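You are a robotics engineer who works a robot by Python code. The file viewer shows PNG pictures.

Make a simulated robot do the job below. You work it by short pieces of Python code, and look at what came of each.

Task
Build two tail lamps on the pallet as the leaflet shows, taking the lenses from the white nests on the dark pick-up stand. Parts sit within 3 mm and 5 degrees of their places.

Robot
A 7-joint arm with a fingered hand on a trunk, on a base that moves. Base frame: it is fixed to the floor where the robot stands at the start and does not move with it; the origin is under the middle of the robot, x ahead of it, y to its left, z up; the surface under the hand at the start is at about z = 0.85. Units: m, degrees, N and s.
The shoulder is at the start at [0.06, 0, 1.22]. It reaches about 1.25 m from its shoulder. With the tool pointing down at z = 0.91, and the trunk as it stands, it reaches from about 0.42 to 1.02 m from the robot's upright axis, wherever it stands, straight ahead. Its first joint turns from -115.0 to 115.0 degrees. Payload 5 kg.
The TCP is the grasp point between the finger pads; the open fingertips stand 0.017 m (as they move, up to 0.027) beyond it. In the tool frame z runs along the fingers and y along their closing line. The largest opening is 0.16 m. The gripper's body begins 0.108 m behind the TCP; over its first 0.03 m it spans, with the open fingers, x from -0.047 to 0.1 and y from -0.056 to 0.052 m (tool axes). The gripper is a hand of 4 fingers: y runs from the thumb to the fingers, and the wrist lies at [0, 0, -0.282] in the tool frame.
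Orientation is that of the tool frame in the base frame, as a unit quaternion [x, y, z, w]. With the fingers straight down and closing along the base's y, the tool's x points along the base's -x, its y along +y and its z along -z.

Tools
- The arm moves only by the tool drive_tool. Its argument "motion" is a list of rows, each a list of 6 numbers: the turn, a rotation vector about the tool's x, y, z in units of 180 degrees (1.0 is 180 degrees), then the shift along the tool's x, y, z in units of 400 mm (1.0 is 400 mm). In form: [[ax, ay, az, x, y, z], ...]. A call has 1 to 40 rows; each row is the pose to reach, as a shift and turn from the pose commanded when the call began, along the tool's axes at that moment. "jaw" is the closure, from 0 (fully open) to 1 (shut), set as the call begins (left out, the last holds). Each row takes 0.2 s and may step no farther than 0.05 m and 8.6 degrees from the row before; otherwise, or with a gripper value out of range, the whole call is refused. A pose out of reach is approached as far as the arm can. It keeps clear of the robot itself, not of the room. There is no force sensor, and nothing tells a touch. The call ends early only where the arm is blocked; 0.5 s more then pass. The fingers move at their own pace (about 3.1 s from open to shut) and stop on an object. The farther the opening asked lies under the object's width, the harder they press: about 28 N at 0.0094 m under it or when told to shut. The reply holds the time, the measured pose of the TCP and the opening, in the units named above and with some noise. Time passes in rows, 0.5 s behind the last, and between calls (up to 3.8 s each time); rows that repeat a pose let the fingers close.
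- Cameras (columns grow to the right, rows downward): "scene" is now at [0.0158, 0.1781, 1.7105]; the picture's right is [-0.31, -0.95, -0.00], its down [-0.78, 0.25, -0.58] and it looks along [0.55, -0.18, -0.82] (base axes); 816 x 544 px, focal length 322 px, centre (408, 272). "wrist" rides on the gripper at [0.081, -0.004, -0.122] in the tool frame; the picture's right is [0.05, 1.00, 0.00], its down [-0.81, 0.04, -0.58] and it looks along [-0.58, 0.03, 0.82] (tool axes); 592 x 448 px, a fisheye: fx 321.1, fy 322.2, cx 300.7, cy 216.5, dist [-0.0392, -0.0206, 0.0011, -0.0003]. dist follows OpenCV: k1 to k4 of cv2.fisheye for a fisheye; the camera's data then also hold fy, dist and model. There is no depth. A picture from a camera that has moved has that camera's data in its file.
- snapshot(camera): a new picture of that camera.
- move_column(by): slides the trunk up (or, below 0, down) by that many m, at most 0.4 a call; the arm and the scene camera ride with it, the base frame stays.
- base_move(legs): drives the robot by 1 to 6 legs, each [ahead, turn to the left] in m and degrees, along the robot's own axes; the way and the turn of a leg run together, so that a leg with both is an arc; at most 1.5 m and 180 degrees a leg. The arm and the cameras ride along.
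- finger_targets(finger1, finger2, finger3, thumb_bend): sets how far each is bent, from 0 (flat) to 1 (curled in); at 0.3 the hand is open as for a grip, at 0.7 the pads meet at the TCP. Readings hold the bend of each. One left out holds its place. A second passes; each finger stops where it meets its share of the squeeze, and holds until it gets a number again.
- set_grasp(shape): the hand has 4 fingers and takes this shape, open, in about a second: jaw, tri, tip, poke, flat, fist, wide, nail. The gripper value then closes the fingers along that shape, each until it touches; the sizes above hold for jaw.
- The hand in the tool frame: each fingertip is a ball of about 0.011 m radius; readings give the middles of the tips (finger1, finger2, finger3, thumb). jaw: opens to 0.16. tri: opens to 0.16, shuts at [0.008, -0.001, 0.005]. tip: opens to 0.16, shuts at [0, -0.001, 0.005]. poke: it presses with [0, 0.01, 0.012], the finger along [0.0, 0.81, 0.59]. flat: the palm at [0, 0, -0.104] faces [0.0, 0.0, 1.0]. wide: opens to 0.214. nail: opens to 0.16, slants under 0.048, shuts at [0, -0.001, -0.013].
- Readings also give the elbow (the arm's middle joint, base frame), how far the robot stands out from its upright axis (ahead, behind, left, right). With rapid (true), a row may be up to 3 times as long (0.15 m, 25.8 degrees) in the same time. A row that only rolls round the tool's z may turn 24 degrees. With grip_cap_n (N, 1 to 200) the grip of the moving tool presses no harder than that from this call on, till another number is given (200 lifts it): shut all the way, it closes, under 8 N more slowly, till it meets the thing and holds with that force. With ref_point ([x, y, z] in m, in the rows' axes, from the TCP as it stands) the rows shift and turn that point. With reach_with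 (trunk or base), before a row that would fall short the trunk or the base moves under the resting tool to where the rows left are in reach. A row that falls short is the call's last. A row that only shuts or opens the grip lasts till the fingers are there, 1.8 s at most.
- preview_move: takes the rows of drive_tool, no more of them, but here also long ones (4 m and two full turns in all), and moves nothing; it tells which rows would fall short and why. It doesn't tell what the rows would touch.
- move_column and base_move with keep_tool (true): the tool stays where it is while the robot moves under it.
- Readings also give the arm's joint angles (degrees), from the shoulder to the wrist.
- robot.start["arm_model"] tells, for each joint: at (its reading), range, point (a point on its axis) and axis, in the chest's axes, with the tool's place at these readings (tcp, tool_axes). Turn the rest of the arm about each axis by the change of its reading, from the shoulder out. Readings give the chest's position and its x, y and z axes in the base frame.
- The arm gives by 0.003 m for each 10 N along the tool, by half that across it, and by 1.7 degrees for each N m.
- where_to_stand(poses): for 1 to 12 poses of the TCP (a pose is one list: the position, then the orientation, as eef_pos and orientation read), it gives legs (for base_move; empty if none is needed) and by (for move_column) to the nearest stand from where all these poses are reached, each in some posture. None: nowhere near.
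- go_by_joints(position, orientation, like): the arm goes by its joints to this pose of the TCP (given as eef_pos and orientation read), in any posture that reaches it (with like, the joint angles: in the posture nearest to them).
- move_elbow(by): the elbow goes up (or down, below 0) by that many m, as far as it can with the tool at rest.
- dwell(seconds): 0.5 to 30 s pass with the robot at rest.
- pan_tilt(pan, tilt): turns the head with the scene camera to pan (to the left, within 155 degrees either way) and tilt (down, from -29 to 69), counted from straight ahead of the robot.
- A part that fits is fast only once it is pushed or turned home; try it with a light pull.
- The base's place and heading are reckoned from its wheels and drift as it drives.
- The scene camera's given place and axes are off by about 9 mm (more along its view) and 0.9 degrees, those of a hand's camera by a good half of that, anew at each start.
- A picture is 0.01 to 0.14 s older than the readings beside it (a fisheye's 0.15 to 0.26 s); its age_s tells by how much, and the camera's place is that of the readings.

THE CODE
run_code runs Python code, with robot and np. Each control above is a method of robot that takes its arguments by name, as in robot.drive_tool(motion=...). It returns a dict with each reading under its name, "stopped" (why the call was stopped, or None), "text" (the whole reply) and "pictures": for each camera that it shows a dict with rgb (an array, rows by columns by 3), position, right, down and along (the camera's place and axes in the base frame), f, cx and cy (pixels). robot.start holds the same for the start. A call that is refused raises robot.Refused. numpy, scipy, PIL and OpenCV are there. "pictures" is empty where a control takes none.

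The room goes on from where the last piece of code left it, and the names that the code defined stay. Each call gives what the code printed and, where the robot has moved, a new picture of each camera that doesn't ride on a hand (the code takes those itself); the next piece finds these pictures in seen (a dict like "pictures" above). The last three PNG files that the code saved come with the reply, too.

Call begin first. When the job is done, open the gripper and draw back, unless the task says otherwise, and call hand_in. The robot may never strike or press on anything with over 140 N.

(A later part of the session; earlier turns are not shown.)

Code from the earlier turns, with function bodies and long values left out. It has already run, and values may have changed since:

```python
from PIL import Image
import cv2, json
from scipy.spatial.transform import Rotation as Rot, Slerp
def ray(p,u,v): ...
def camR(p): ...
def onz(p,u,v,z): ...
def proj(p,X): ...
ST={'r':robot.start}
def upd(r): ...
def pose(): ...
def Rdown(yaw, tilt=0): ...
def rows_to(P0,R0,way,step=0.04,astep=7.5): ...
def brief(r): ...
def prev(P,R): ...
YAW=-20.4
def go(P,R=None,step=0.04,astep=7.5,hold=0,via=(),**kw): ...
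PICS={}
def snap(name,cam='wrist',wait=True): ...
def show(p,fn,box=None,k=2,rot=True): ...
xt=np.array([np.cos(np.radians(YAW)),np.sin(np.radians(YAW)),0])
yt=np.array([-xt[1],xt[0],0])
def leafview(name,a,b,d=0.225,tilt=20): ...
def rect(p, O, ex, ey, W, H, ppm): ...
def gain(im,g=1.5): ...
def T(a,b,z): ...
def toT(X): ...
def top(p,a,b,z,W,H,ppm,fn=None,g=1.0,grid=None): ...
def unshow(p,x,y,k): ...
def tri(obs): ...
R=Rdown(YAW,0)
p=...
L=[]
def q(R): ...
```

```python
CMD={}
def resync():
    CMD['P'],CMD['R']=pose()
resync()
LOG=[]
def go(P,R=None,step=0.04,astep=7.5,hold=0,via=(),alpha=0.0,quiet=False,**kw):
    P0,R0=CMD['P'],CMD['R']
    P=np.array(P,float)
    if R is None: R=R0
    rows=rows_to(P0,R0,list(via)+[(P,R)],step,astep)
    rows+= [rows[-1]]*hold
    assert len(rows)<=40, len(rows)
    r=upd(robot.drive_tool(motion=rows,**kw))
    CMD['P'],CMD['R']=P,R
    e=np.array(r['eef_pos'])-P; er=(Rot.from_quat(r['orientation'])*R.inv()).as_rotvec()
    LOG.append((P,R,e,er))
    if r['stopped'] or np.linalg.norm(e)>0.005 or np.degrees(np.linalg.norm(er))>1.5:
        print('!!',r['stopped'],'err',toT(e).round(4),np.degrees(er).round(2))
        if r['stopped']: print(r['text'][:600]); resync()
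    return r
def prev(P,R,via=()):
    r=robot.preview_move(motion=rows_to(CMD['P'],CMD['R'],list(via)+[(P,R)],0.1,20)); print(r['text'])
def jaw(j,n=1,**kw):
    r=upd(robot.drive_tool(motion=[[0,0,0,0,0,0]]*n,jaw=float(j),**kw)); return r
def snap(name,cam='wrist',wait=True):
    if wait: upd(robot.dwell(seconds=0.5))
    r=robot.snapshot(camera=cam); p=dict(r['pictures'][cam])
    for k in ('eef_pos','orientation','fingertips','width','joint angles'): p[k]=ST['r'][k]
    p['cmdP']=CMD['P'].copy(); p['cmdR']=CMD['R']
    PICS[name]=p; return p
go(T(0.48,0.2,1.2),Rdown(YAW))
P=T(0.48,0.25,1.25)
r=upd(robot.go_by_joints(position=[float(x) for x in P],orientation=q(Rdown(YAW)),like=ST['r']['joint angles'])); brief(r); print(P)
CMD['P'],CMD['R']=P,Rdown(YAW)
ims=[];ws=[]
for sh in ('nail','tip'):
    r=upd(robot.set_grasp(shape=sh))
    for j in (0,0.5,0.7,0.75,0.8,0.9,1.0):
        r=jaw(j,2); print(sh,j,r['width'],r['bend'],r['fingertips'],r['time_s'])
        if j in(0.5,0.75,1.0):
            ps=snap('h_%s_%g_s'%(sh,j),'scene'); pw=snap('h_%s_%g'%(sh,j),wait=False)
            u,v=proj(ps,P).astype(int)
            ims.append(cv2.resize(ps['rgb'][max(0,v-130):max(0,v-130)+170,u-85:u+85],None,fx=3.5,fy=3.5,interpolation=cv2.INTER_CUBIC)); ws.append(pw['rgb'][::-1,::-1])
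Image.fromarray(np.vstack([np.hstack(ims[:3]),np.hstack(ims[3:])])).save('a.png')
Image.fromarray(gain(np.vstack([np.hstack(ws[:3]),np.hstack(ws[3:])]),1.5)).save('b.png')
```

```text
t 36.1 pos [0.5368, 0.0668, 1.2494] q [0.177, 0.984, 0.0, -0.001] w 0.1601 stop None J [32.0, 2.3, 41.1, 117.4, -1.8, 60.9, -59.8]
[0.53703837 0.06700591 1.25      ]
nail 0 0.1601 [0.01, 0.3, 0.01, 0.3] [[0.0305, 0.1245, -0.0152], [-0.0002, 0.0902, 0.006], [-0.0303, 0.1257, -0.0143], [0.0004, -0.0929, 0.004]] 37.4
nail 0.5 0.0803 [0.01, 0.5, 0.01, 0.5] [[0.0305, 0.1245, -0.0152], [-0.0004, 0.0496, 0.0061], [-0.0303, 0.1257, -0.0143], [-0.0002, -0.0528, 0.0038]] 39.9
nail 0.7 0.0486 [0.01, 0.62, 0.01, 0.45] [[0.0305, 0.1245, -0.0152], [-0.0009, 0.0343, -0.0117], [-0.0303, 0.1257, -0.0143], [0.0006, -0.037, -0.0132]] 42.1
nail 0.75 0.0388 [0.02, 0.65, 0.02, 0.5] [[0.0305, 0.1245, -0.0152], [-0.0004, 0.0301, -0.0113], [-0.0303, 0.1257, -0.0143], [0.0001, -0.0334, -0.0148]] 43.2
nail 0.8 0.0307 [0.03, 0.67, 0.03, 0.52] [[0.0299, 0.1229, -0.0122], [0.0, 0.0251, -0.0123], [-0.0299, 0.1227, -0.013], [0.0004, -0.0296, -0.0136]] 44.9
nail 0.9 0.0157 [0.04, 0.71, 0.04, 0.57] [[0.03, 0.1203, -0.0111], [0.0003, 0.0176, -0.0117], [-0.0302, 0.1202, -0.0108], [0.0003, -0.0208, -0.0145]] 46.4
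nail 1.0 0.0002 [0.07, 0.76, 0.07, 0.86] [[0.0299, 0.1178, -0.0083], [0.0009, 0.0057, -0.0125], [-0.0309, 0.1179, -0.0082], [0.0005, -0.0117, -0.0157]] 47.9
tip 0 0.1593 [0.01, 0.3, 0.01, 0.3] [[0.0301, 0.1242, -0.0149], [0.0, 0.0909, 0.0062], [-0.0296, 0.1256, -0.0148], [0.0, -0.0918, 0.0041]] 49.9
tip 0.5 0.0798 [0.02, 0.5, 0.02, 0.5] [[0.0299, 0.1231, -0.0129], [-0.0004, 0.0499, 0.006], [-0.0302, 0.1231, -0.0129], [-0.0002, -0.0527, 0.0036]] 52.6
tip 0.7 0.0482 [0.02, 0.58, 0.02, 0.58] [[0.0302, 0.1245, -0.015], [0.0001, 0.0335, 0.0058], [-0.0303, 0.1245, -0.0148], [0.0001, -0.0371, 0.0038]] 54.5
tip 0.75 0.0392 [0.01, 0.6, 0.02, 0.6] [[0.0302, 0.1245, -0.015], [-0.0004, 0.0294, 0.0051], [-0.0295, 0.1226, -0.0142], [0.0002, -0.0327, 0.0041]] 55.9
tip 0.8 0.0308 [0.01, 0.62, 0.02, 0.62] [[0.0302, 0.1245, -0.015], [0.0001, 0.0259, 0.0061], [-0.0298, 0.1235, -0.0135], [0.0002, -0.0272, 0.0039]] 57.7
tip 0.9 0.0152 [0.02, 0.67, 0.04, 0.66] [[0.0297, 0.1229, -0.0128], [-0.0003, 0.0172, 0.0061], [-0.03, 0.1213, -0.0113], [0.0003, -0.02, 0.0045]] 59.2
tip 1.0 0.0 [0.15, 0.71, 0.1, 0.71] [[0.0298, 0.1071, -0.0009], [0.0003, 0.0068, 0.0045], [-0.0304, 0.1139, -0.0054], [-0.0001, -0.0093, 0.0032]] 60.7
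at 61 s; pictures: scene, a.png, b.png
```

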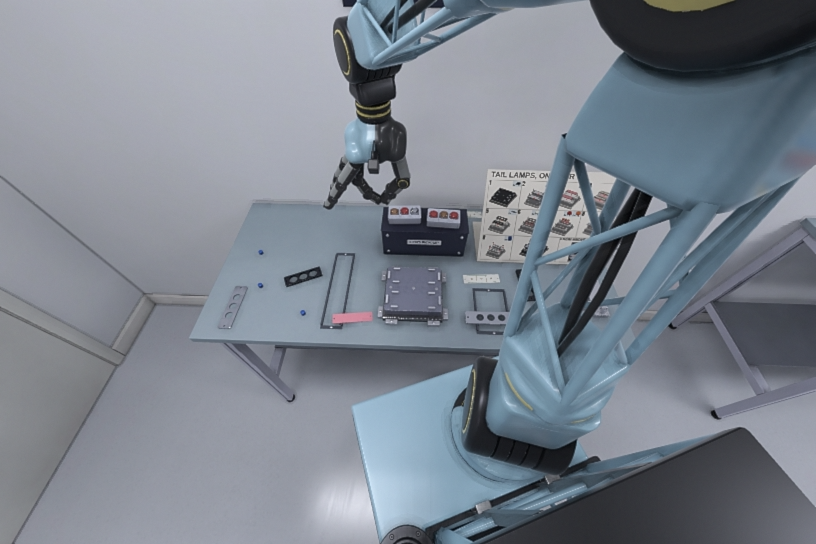

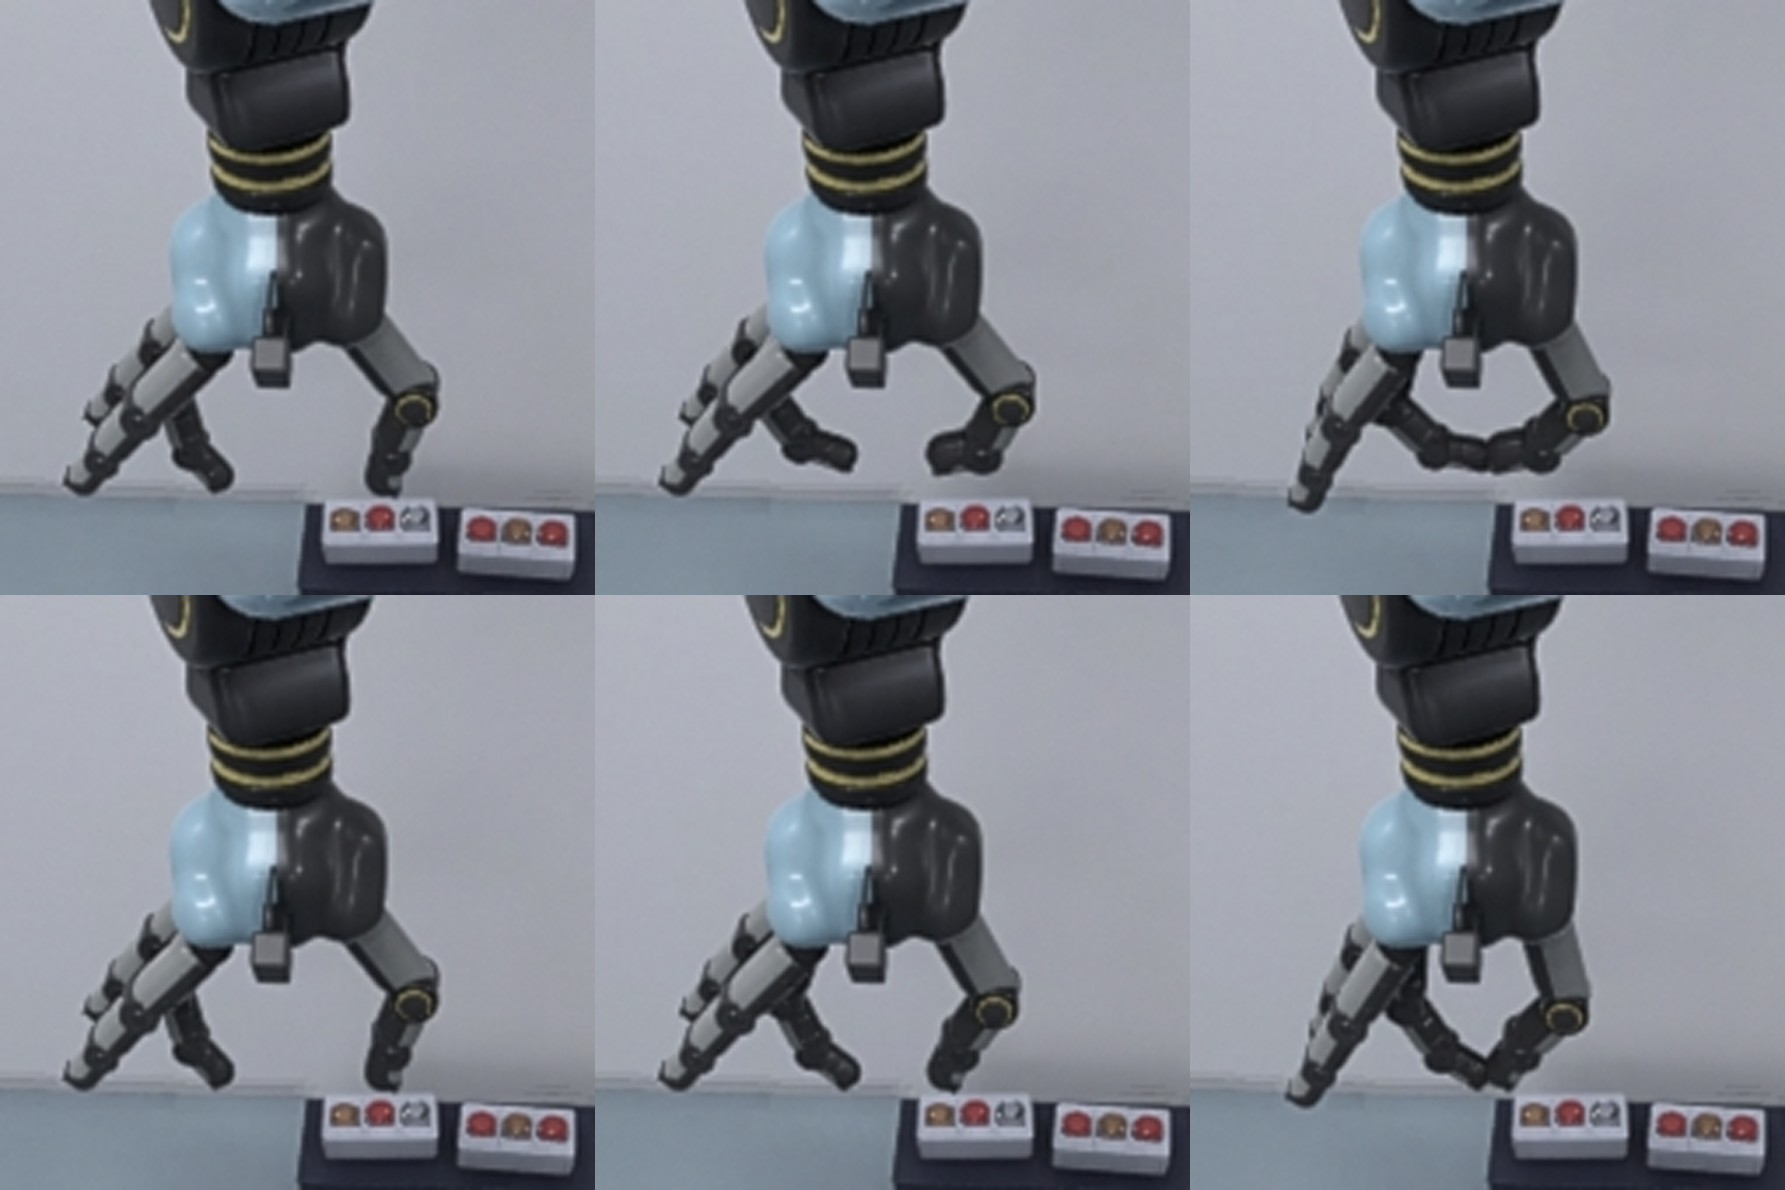

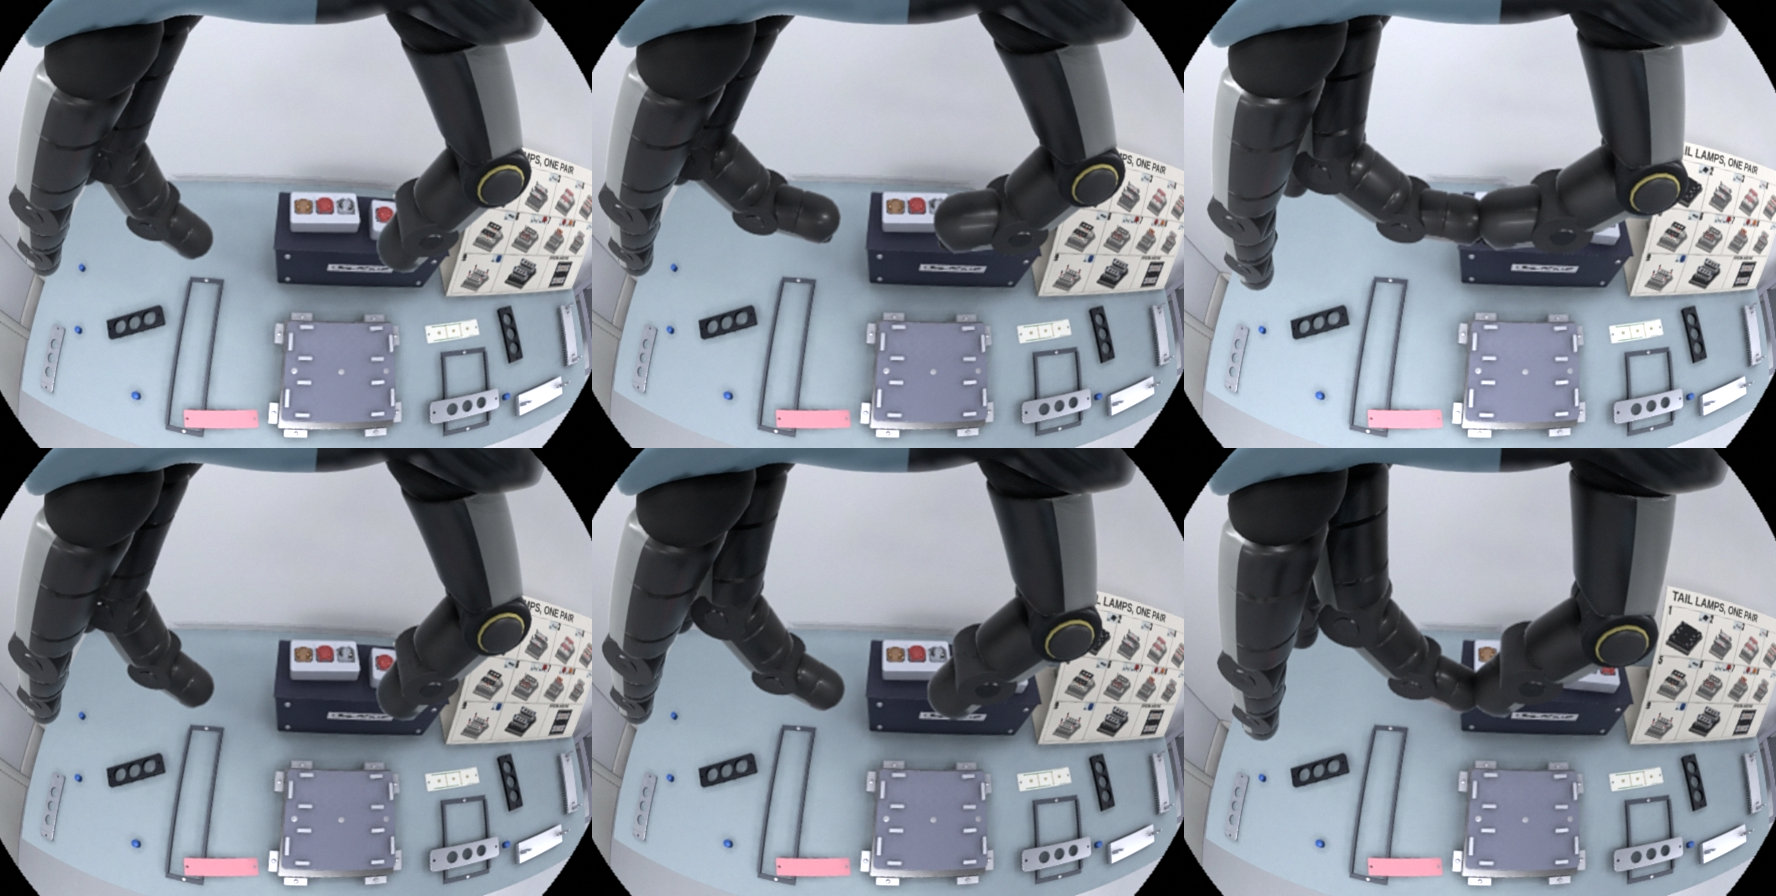

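```python
upd(robot.set_grasp(shape='jaw')); jaw(0,2)
PC=T(0.486,0.175,0.893)
def Rt(yaw,tx=0,ty=0):
    return Rdown(YAW+yaw)*Rot.from_euler('xy',[tx,ty],degrees=True)
views=[(0,0,0,(0,0,0.10)),(0,0,-15,(0.0,0,0.12)),(0,0,15,(-0.02,0,0.12)),(0,12,0,(0,0,0.13)),(-30,-12,0,(-0.02,0,0.12)),(-60,0,0,(0,0,0.09)),(-90,0,0,(0,0,0.06)),(-90,0,0,(0,0.0,0.16)),(-90,0,15,(-0.02,0,0.1)),(-90,-12,-12,(0,0,0.12)),(-135,0,0,(0,0,0.1)),(-170,0,0,(0,0,0.14)),(-90,0,0,(-0.05,0,0.12)),(45,0,0,(0,0,0.11)),(90,0,0,(0,0,0.07)),(90,0,0,(-0.03,0,0.15)),(90,10,12,(0,0,0.12))]
CAL=[]
for i,(y,tx,ty,off) in enumerate(views):
    R=Rt(y,tx,ty); P=PC-R.apply(off)
    r=robot.preview_move(motion=rows_to(CMD['P'],CMD['R'],[(P,R)],0.1,20))
    if 'every row' not in r['text']: print(i,'skip',r['text'][:200]); continue
    r=go(P,R); p=snap('c%d'%i); CAL.append('c%d'%i)
    print(i,(toT(np.array(p['eef_pos'])-P)*1000).round(1),np.degrees((Rot.from_quat(p['orientation'])*R.inv()).as_rotvec()).round(2),ST['r']['joint angles'],ST['r']['chest position'])
ims=[PICS[n]['rgb'][::-1,::-1] for n in CAL]
while len(ims)%4: ims.append(ims[0]*0)
Image.fromarray(np.vstack([np.hstack(ims[i:i+4]) for i in range(0,len(ims),4)])).resize((1776,336*len(ims)//4)).save('a.png')
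```

```text
0 [-0.8 -0.1 -0.2] [0.02 0.11 0.01] [25.3, 23.4, 27.9, 133.6, -23.6, 27.6, -47.8] [-0.0002, -0.0008, 1.2198]
1 [ 0.2  0.3 -1.3] [-0.07  0.07 -0.17] [5.2, 13.5, 10.9, 145.9, -52.1, 11.5, -14.1] [-0.0003, -0.0007, 1.2191]
2 [-1.3 -0.3 -0.1] [ 0.36 -0.01  0.14] [30.7, 29.0, 32.1, 122.3, -12.9, 47.6, -59.9] [-0.0002, -0.0008, 1.2196]
3 [ 0.  -0.5  0. ] [-0.02  0.04 -0.23] [12.0, 22.8, 23.7, 128.3, -30.0, 41.2, -34.3] [-0.0002, -0.0007, 1.2196]
4 [1.4 0.7 0.6] [-0.09  0.24 -0.04] [37.4, 16.6, 33.6, 142.9, -2.5, 14.8, -42.8] [0.0004, -0.0005, 1.2203]
5 [0. 1. 1.] [-0.07 -0.09  0.06] [10.4, 22.3, 11.2, 133.6, -10.4, 24.8, -0.4] [0.0005, -0.0005, 1.2198]
6 [ 0.3 -0.6  0.1] [-0.07  0.09 -0.06] [2.8, 25.7, 2.4, 133.9, -3.1, 20.6, 22.6] [0.0005, -0.0005, 1.2198]
7 [-1.1 -1.  -0.5] [-0.07  0.09  0.04] [3.7, 14.2, 3.3, 132.0, -1.5, 33.8, 21.2] [0.0004, -0.0005, 1.2198]
8 [-1.8 -1.3 -0.4] [-0.19  0.15  0.19] [17.5, 20.4, 7.8, 136.4, 30.4, 23.8, -18.0] [0.0006, -0.0002, 1.2199]
9 [ 0.7  1.8 -0.6] [0.1  0.21 0.03] [-33.8, 19.2, -22.1, 138.3, -25.3, 22.3, 55.3] [0.0006, 0.0, 1.2201]
10 [-0.2 -0.1 -0.1] [-0.25  0.06 -0.11] [-11.0, 21.2, -12.9, 133.6, 10.1, 26.0, 55.4] [0.0004, 0.0005, 1.22]
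11 [-0.6 -1.2  0.9] [-0.13 -0.22  0.07] [-20.6, 17.5, -23.8, 132.8, 13.2, 31.7, 86.9] [0.0004, 0.0006, 1.22]
12 [-1.  -0.1 -1.3] [ 0.16 -0.03 -0.06] [-7.7, 19.9, -3.2, 130.7, 2.6, 29.3, 22.8] [0.0004, 0.0005, 1.22]
13 [-0.6  0.5  0.6] [ 0.09  0.14 -0.  ] [26.9, 22.2, 29.4, 133.3, -22.1, 29.0, -94.5] [0.0004, 0.0006, 1.22]
14 [-0.3 -0.  -1.1] [-0.09 -0.07  0.2 ] [31.5, 29.0, 35.3, 133.8, -38.3, 27.0, -124.3] [0.0003, 0.0005, 1.22]
15 [ 0.3 -0.  -1.4] [-0.03 -0.16 -0.12] [45.6, 20.2, 46.6, 133.5, -26.1, 35.1, -138.6] [-0.0005, 0.0, 1.2204]
16 [-0.4  0.4 -1.1] [-0.06 -0.17  0.14] [25.0, 24.0, 42.9, 137.0, -57.2, 38.6, -95.6] [-0.0004, 0.0001, 1.2204]
at 98 s; pictures: scene, a.png
```

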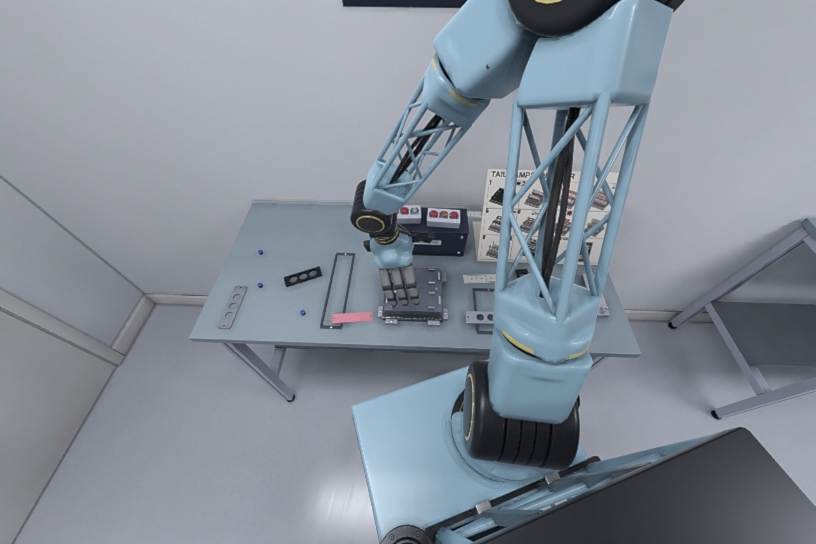

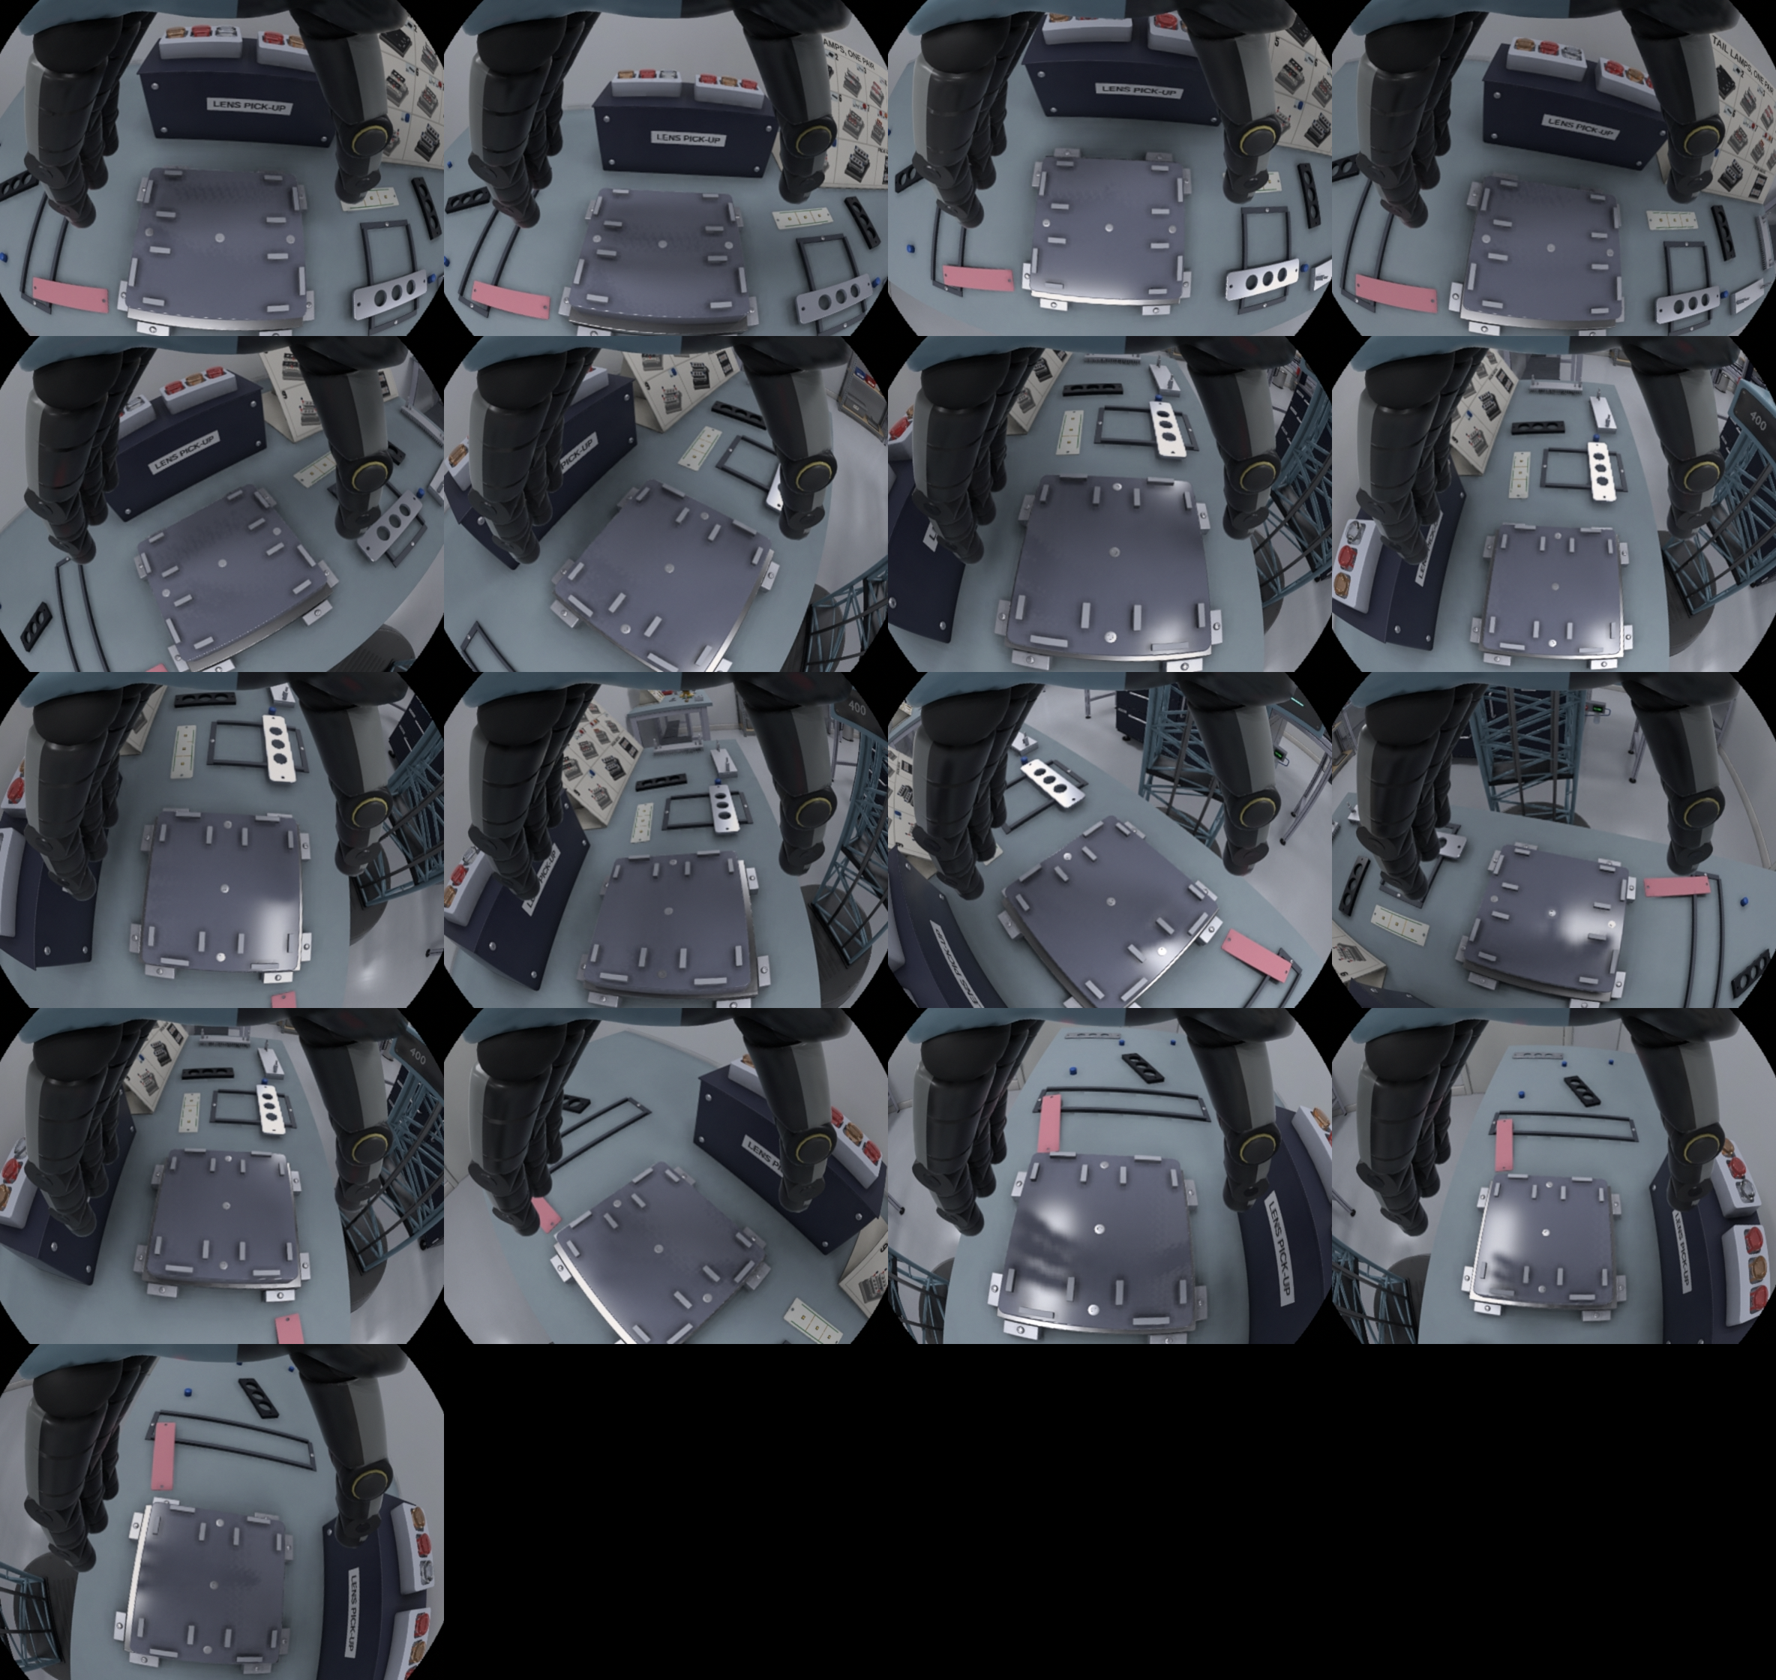

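```python
from scipy import ndimage as ndi
from scipy.optimize import least_squares
def gray(p,ch=None):
    im=p['rgb'].astype(np.float32)
    return im.mean(2) if ch is None else im@np.array(ch,np.float32)
def samp(img,uv): return ndi.map_coordinates(img,[uv[...,1],uv[...,0]],order=3,mode='nearest')
def circ(p,X,r,sign,search=0.005,ch=None,ex=None,ey=None,ppm=6000):
    # find a disc (sign=+1 bright, -1 dark) of radius r in the plane through X
    ex=xt if ex is None else ex; ey=yt if ey is None else ey
    g=gray(p,ch); n=int((search+r*1.8)*ppm); s=np.arange(-n,n+1)/ppm
    G=X+s[None,:,None]*ex+s[:,None,None]*ey; uv=proj(p,G)
    if uv[...,0].min()<1 or uv[...,1].min()<1 or uv[...,0].max()>g.shape[1]-2 or uv[...,1].max()>g.shape[0]-2: return None
    im=cv2.remap(g,uv[...,0].astype(np.float32),uv[...,1].astype(np.float32),cv2.INTER_CUBIC)
    m=int(r*1.7*ppm); t=np.arange(-m,m+1)/ppm; rr=np.hypot(*np.meshgrid(t,t))
    tp=(sign*(1/(1+np.exp((rr-r)/0.0003)))).astype(np.float32); mask=(rr<=r*1.7).astype(np.float32)
    tp=(tp-(tp*mask).sum()/mask.sum())*mask
    num=cv2.matchTemplate(im,tp,cv2.TM_CCORR)
    s1=cv2.matchTemplate(im,mask,cv2.TM_CCORR); s2=cv2.matchTemplate(im*im,mask,cv2.TM_CCORR)
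    sc=num/np.sqrt((np.maximum(s2-s1*s1/mask.sum(),0)+4*mask.sum())*(tp*tp).sum())
    j,i=np.unravel_index(np.argmax(sc),sc.shape)
    if min(i,j)<1 or max(i,j)>sc.shape[0]-2: return None
    di=(sc[j,i-1]-sc[j,i+1])/(2*(sc[j,i-1]-2*sc[j,i]+sc[j,i+1])); dj=(sc[j-1,i]-sc[j+1,i])/(2*(sc[j-1,i]-2*sc[j,i]+sc[j+1,i]))
    Y=X+(i+di+m-n)/ppm*ex+(j+dj+m-n)/ppm*ey
    return Y,proj(p,Y),float(sc[j,i])
LM={'d0':(T(0.486,0.245,0.893),0.0047,1,None),'d1':(T(0.486,0.174,0.893),0.0047,1,None),'d2':(T(0.486,0.103,0.893),0.0047,1,None),
 'l0':(T(0.557,-0.017,0.852),0.003,-1,(0,0,1)),'l1':(T(0.559,-0.049,0.852),0.003,-1,(0,0,1)),'l2':(T(0.561,-0.081,0.852),0.003,-1,(0,0,1)),
 'p0':(T(0.389,0.405,0.862),0.002,-1,(1,0,0)),'p1':(T(0.405,0.302,0.853),0.002,-1,(1,0,0)),
 'k0':(T(0.407,0.006,0.864),0.0025,-1,None),'k1':(T(0.409,-0.127,0.864),0.0025,-1,None),
 'f0':(T(0.513,-0.067,0.853),0.0035,1,None),'f1':(T(0.363,-0.066,0.853),0.0035,1,None),'f2':(T(0.645,0.413,0.853),0.0035,1,None),'f3':(T(0.364,0.413,0.853),0.0035,1,None)}
VIEWS=CAL+['s6','s7','s5']
OBS=[]
for n in VIEWS:
    p=PICS[n]; s=''
    for k,(X,r,sg,ch) in LM.items():
        if np.linalg.norm(X-p['position'])>0.42: continue
        o=circ(p,X,r,sg,0.008,ch)
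        if o and o[2]>0.7: OBS.append((n,k,o[1])); s+=' %s(%.1f,%.1f|%.2f)'%(k,*(toT(o[0]-X)[:2]*1000),o[2])
    print(n,s)
```

```text
c0  d0(-1.3,-0.5|0.83) d1(-1.3,-0.8|0.98) d2(-1.5,0.1|0.98) l1(-2.2,2.9|0.96) l2(-2.3,3.5|0.96) p0(-0.1,2.5|0.95) p1(0.9,-1.7|0.96) k0(1.0,5.0|0.98) k1(0.8,4.9|0.97) f0(-0.4,2.7|0.86) f1(1.6,2.7|0.89) f3(1.2,0.7|0.84)
c1  d0(-1.5,-0.3|0.97) d1(-1.8,-0.3|0.98) d2(-1.6,-0.1|0.99) l0(-2.6,1.9|0.97) l1(-2.5,2.3|0.96) l2(-2.6,2.8|0.95) p0(-2.2,4.0|0.96) p1(-1.0,-0.8|0.95) k0(-0.8,4.3|0.98) k1(-0.5,3.7|0.97) f0(-0.9,2.1|0.86) f3(-1.0,2.2|0.87)
c2  d0(-2.6,-0.3|0.92) d1(-3.0,0.6|0.91) d2(-3.1,1.6|0.92) p0(-0.1,2.9|0.96) p1(0.7,-0.8|0.94) k0(0.6,6.3|0.97) k1(0.3,5.8|0.97) f0(-1.0,3.5|0.88) f1(1.0,4.1|0.86) f3(1.3,1.1|0.78)
c3  d0(-3.6,-0.5|0.98) d1(-3.7,0.3|0.97) d2(-3.8,1.2|0.97) l0(-3.9,4.1|0.97) p0(-2.6,2.8|0.96) p1(-1.6,-0.5|0.97) k0(-0.7,6.6|0.97) f3(-1.4,1.0|0.83)
c4  d0(-1.3,-3.3|0.97) d1(-1.7,-2.9|0.98) d2(-1.7,-2.4|0.98) l0(-2.0,-1.4|0.96) l1(-2.1,-1.1|0.96) k0(-0.1,1.9|0.97) k1(-0.4,0.5|0.97) f1(0.2,-0.8|0.89)
c5  d0(-5.2,-3.5|0.89) d1(-5.4,-3.1|0.93) d2(-5.5,-2.9|0.96) l0(-5.1,-1.3|0.95) l1(-5.0,-1.3|0.93) k0(-2.5,2.1|0.97) f0(-3.6,-1.5|0.86) f2(-3.1,-1.8|0.86)
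c6  d0(-6.3,-3.6|0.92) d1(-6.5,-3.2|0.92) d2(-6.9,-2.8|0.94) l0(-5.6,-1.0|0.95) l1(-5.7,-1.1|0.95) l2(-5.3,-1.7|0.93) k0(-3.1,2.4|0.95) f0(-4.3,-1.8|0.84) f1(-3.6,-1.9|0.85)
c7  d0(-5.8,-4.8|0.95) d1(-5.9,-4.1|0.93) d2(-6.4,-4.4|0.96) k0(-3.3,-0.3|0.95)
c8  d0(-5.7,-3.7|0.96) d1(-6.1,-2.1|0.90) d2(-6.3,-2.1|0.95) l0(-5.3,-1.3|0.96) l1(-5.3,-1.4|0.95) l2(-5.2,-1.7|0.94) k0(-3.0,2.2|0.96) f0(-3.9,-1.9|0.89) f1(-3.3,-1.7|0.88)
c9  d1(-5.6,-4.0|0.98) d2(-5.9,-4.3|0.96) k0(-3.5,0.6|0.96)
c10  p0(-5.5,0.7|0.96) p1(-4.9,-1.8|0.94) k0(-5.9,3.0|0.96)
c11  p0(-7.5,2.6|0.96) p1(-6.7,-0.1|0.93) k0(-6.6,5.2|0.96) f0(-7.7,2.2|0.88)
c12  d0(-6.7,-4.0|0.90) d1(-6.9,-4.5|0.97) d2(-7.4,-4.6|0.94) p1(-3.5,-3.6|0.97) k0(-4.3,-0.0|0.94)
c13  d0(-2.1,3.6|0.97) d1(-2.4,3.6|0.98) d2(-2.9,3.9|0.96) l0(-3.1,5.5|0.96) l1(-3.1,5.9|0.97) p1(-0.9,3.4|0.94)
c14  d0(-5.2,3.2|0.93) d1(-5.3,3.4|0.95) d2(-5.5,3.9|0.93) p1(-2.7,2.3|0.93) f3(-4.0,6.0|0.75)
c15  d0(-4.5,3.1|0.93) d1(-4.7,3.7|0.96) d2(-5.0,4.5|0.88) p1(-2.3,3.1|0.91)
c16  d0(-4.5,3.4|0.94) d1(-4.6,3.9|0.92) d2(-4.7,5.0|0.95) p1(-2.5,3.3|0.94) f3(-3.0,6.6|0.78)
s6  d0(-0.6,-0.9|0.98) d1(-0.9,-0.4|0.98) d2(-1.2,0.2|0.98) p0(0.0,3.3|0.95) p1(0.8,-1.1|0.95) k0(0.4,4.6|0.96) f3(1.0,1.4|0.83)
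s7  d2(-1.5,0.7|0.97) l0(-2.0,-0.2|0.95) l1(-2.0,0.1|0.95) l2(-1.9,0.2|0.95) k0(0.0,1.3|0.97) k1(-0.3,-0.4|0.97) f0(-0.1,-0.3|0.91) f1(0.3,-0.7|0.90)
s5  p0(-0.6,3.6|0.97)
at 98 s; pictures: none, as the robot has not moved
```

```python
Rs=[];ts=[]
for n in CAL:
    p=PICS[n]; Rm=Rot.from_quat(p['orientation']); Rs.append((Rm.inv()*Rot.from_matrix(camR(p))).as_quat()); ts.append(Rm.inv().apply(p['position']-np.array(p['eef_pos'])))
RM0=Rot.from_quat(Rs).mean(); TM0=np.mean(ts,0); print(TM0,np.std(ts,0),RM0.as_matrix().round(4))
def meas_tool(p):
    R=Rot.from_matrix(camR(p))*RM0.inv(); return np.array(p['position'])-R.apply(TM0),R
def mkcam(p,P,R,RM,TM):
    c=dict(p); M=(R*RM).as_matrix(); c['position']=P+R.apply(TM); c['right'],c['down'],c['along']=M.T; c['toolP']=P; c['toolR']=R; return c
def BA(src,sp,sr,views):
    obs=[o for o in OBS if o[0] in views]
    keys=sorted({o[1] for o in obs}); keys=[k for k in keys if sum(o[1]==k for o in obs)>=3]; obs=[o for o in obs if o[1] in keys]
    base={}
    for n in views:
        p=PICS[n]
        if src=='cmd': base[n]=(p['cmdP'],p['cmdR'])
        elif src=='meas': base[n]=meas_tool(p)
        else:
            Pm,Rm=meas_tool(p); base[n]=((Pm+p['cmdP'])/2,Rot.from_quat([Rm.as_quat(),p['cmdR'].as_quat()]).mean())
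    def un(x):
        return Rot.from_rotvec(x[:3])*RM0,TM0+x[3:6],x[6:6+3*len(keys)].reshape(-1,3),x[6+3*len(keys):].reshape(-1,6)
    def f(x):
        RM,TM,X,D=un(x); res=[]
        for i,n in enumerate(views):
            c=mkcam(PICS[n],base[n][0]+D[i,:3],Rot.from_rotvec(D[i,3:])*base[n][1],RM,TM)
            oo=[o for o in obs if o[0]==n]
            if oo: res.append(((proj(c,X[[keys.index(o[1]) for o in oo]])-np.array([o[2] for o in oo]))/0.2).ravel())
        return np.concatenate(res+[(D[:,:3]/sp).ravel(),(D[:,3:]/np.radians(sr)).ravel()])
    x0=np.concatenate([np.zeros(6),np.array([LM[k][0] for k in keys]).ravel(),np.zeros(6*len(views))])
    s=least_squares(f,x0,loss='soft_l1',x_scale=1e-3,max_nfev=40)
    RM,TM,X,D=un(s.x); r=s.fun[:2*len(obs)]*0.2
    C=np.linalg.inv(s.jac.T@s.jac)
    print(src,'cost',round(s.cost,1),'px rms',r.std().round(3),'mount rot',np.degrees(s.x[:3]).round(2),'t',(s.x[3:6]*1000).round(2),'sd',(np.sqrt(np.diag(C)[3:6])*1000).round(2),'Dpos',(D[:,:3].std(0)*1000).round(2),'Drot',np.degrees(D[:,3:].std(0)).round(3))
    return RM,TM,dict(zip(keys,X)),D
for src in('cmd','meas','avg'):
    RM,TM,XL,D=BA(src,0.0005,0.1,CAL)
for k in XL: print(k,(toT(XL[k])*1000).round(1))
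```

```text
[ 0.08116639 -0.004363   -0.12181543] [0.00066409 0.0012257  0.00101758] [[ 5.230e-02 -8.153e-01 -5.767e-01]
 [ 9.986e-01  4.240e-02  3.060e-02]
 [-5.000e-04 -5.775e-01  8.164e-01]]
cmd cost 53.4 px rms 0.107 mount rot [ 0.33  0.4  -0.15] t [ 1.91  1.79 -1.18] sd [0.6  0.5  1.71] Dpos [0.53 0.47 0.45] Drot [0.128 0.041 0.107]
meas cost 46.8 px rms 0.11 mount rot [ 0.28  0.43 -0.18] t [ 1.83  1.55 -1.31] sd [0.65 0.46 1.74] Dpos [0.46 0.58 0.43] Drot [0.046 0.038 0.04 ]
avg cost 39.8 px rms 0.107 mount rot [ 0.3   0.4  -0.23] t [ 1.81  1.52 -1.1 ] sd [0.6  0.48 1.64] Dpos [0.39 0.34 0.29] Drot [0.068 0.042 0.064]
d0 [479.9 244.6 894.3]
d1 [480.  174.4 894.6]
d2 [480.  104.4 894.9]
f0 [510.3 -66.3 851.7]
f1 [360.3 -66.4 852. ]
f3 [359.5 414.5 853. ]
k0 [404.1   8.9 862.1]
k1 [ 406.6 -127.5  861.8]
l0 [552.9 -15.9 850.2]
l1 [555.  -47.8 850.3]
l2 [557.2 -79.8 850.3]
p0 [383.4 408.5 861.7]
p1 [400.8 301.9 851.8]
at 98 s; pictures: none, as the robot has not moved
```

```python
def cam(p):
    if isinstance(p,str): p=PICS[p]
    if 'toolP' in p: return p
    Pm,Rm=meas_tool(p)
    P=(Pm+p['cmdP'])/2 if np.linalg.norm(Pm-p['cmdP'])<0.0025 else Pm
    return mkcam(p,P,Rm,RM,TM)
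def look(name): return cam(snap(name))
def safe(P,R,via=()):
    r=robot.preview_move(motion=rows_to(CMD['P'],CMD['R'],list(via)+[(P,R)],0.1,20))
    ok='every row' in r['text']
    if not ok: print(r['text'][:500])
    return ok
def gos(P,R=None,via=(),**kw):
    R=CMD['R'] if R is None else R
    assert safe(P,R,via)
    return go(P,R,via=via,**kw)
def pv(c,X,fov,fn=None,n=900,up=None,g=1.3):
    # perspective close-up about X; fov = width in m at X
    d=X-c['position']; d=d/np.linalg.norm(d); up=-np.array(c['down'])*-1 if up is None else up
    ex=np.cross(d,up); ex/=np.linalg.norm(ex); ey=np.cross(d,ex)
    W,H=(fov,fov) if np.isscalar(fov) else fov
    im=gain(rect(c,X,ex,ey,W,H,n/W),g)
    if fn: Image.fromarray(im).save(fn)
    return im
gos(T(0.48,0.175,1.05),Rt(0)); gos(T(0.45,-0.2,1.02),Rt(-90))
gos(T(0.505,-0.36,0.93),Rt(-90,0,-20)); c=look('h2side'); brief(ST['r'])
pv(c,T(0.507,-0.398,0.87),(0.19,0.1),'a.png',1700)
gos(T(0.40,-0.262,0.96),Rt(-90)); c=look('h1a'); brief(ST['r'])
pv(c,T(0.386,-0.262,0.87),(0.13,0.17),'b.png',900)
gos(T(0.50,-0.19,0.92),Rt(-90,0,-15),via=[(T(0.50,-0.19,0.96),Rt(-90,0,-15))]); c=look('k1side')
pv(c,T(0.535,-0.19,0.86),(0.16,0.08),'c.png',1700,g=2.2)
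```

```text
t 106.4 pos [0.3489, -0.5148, 0.9301] q [0.809, 0.562, -0.142, 0.101] w 0.1592 stop None J [36.8, 36.2, -19.0, 123.2, -27.9, 13.0, -4.0]
t 108.2 pos [0.2834, -0.3873, 0.9626] q [0.82, 0.572, 0.0, -0.001] w 0.1592 stop None J [61.6, 24.2, 2.0, 135.0, -2.4, 21.0, -37.4]
at 110 s; pictures: scene, a.png, b.png, c.png
```

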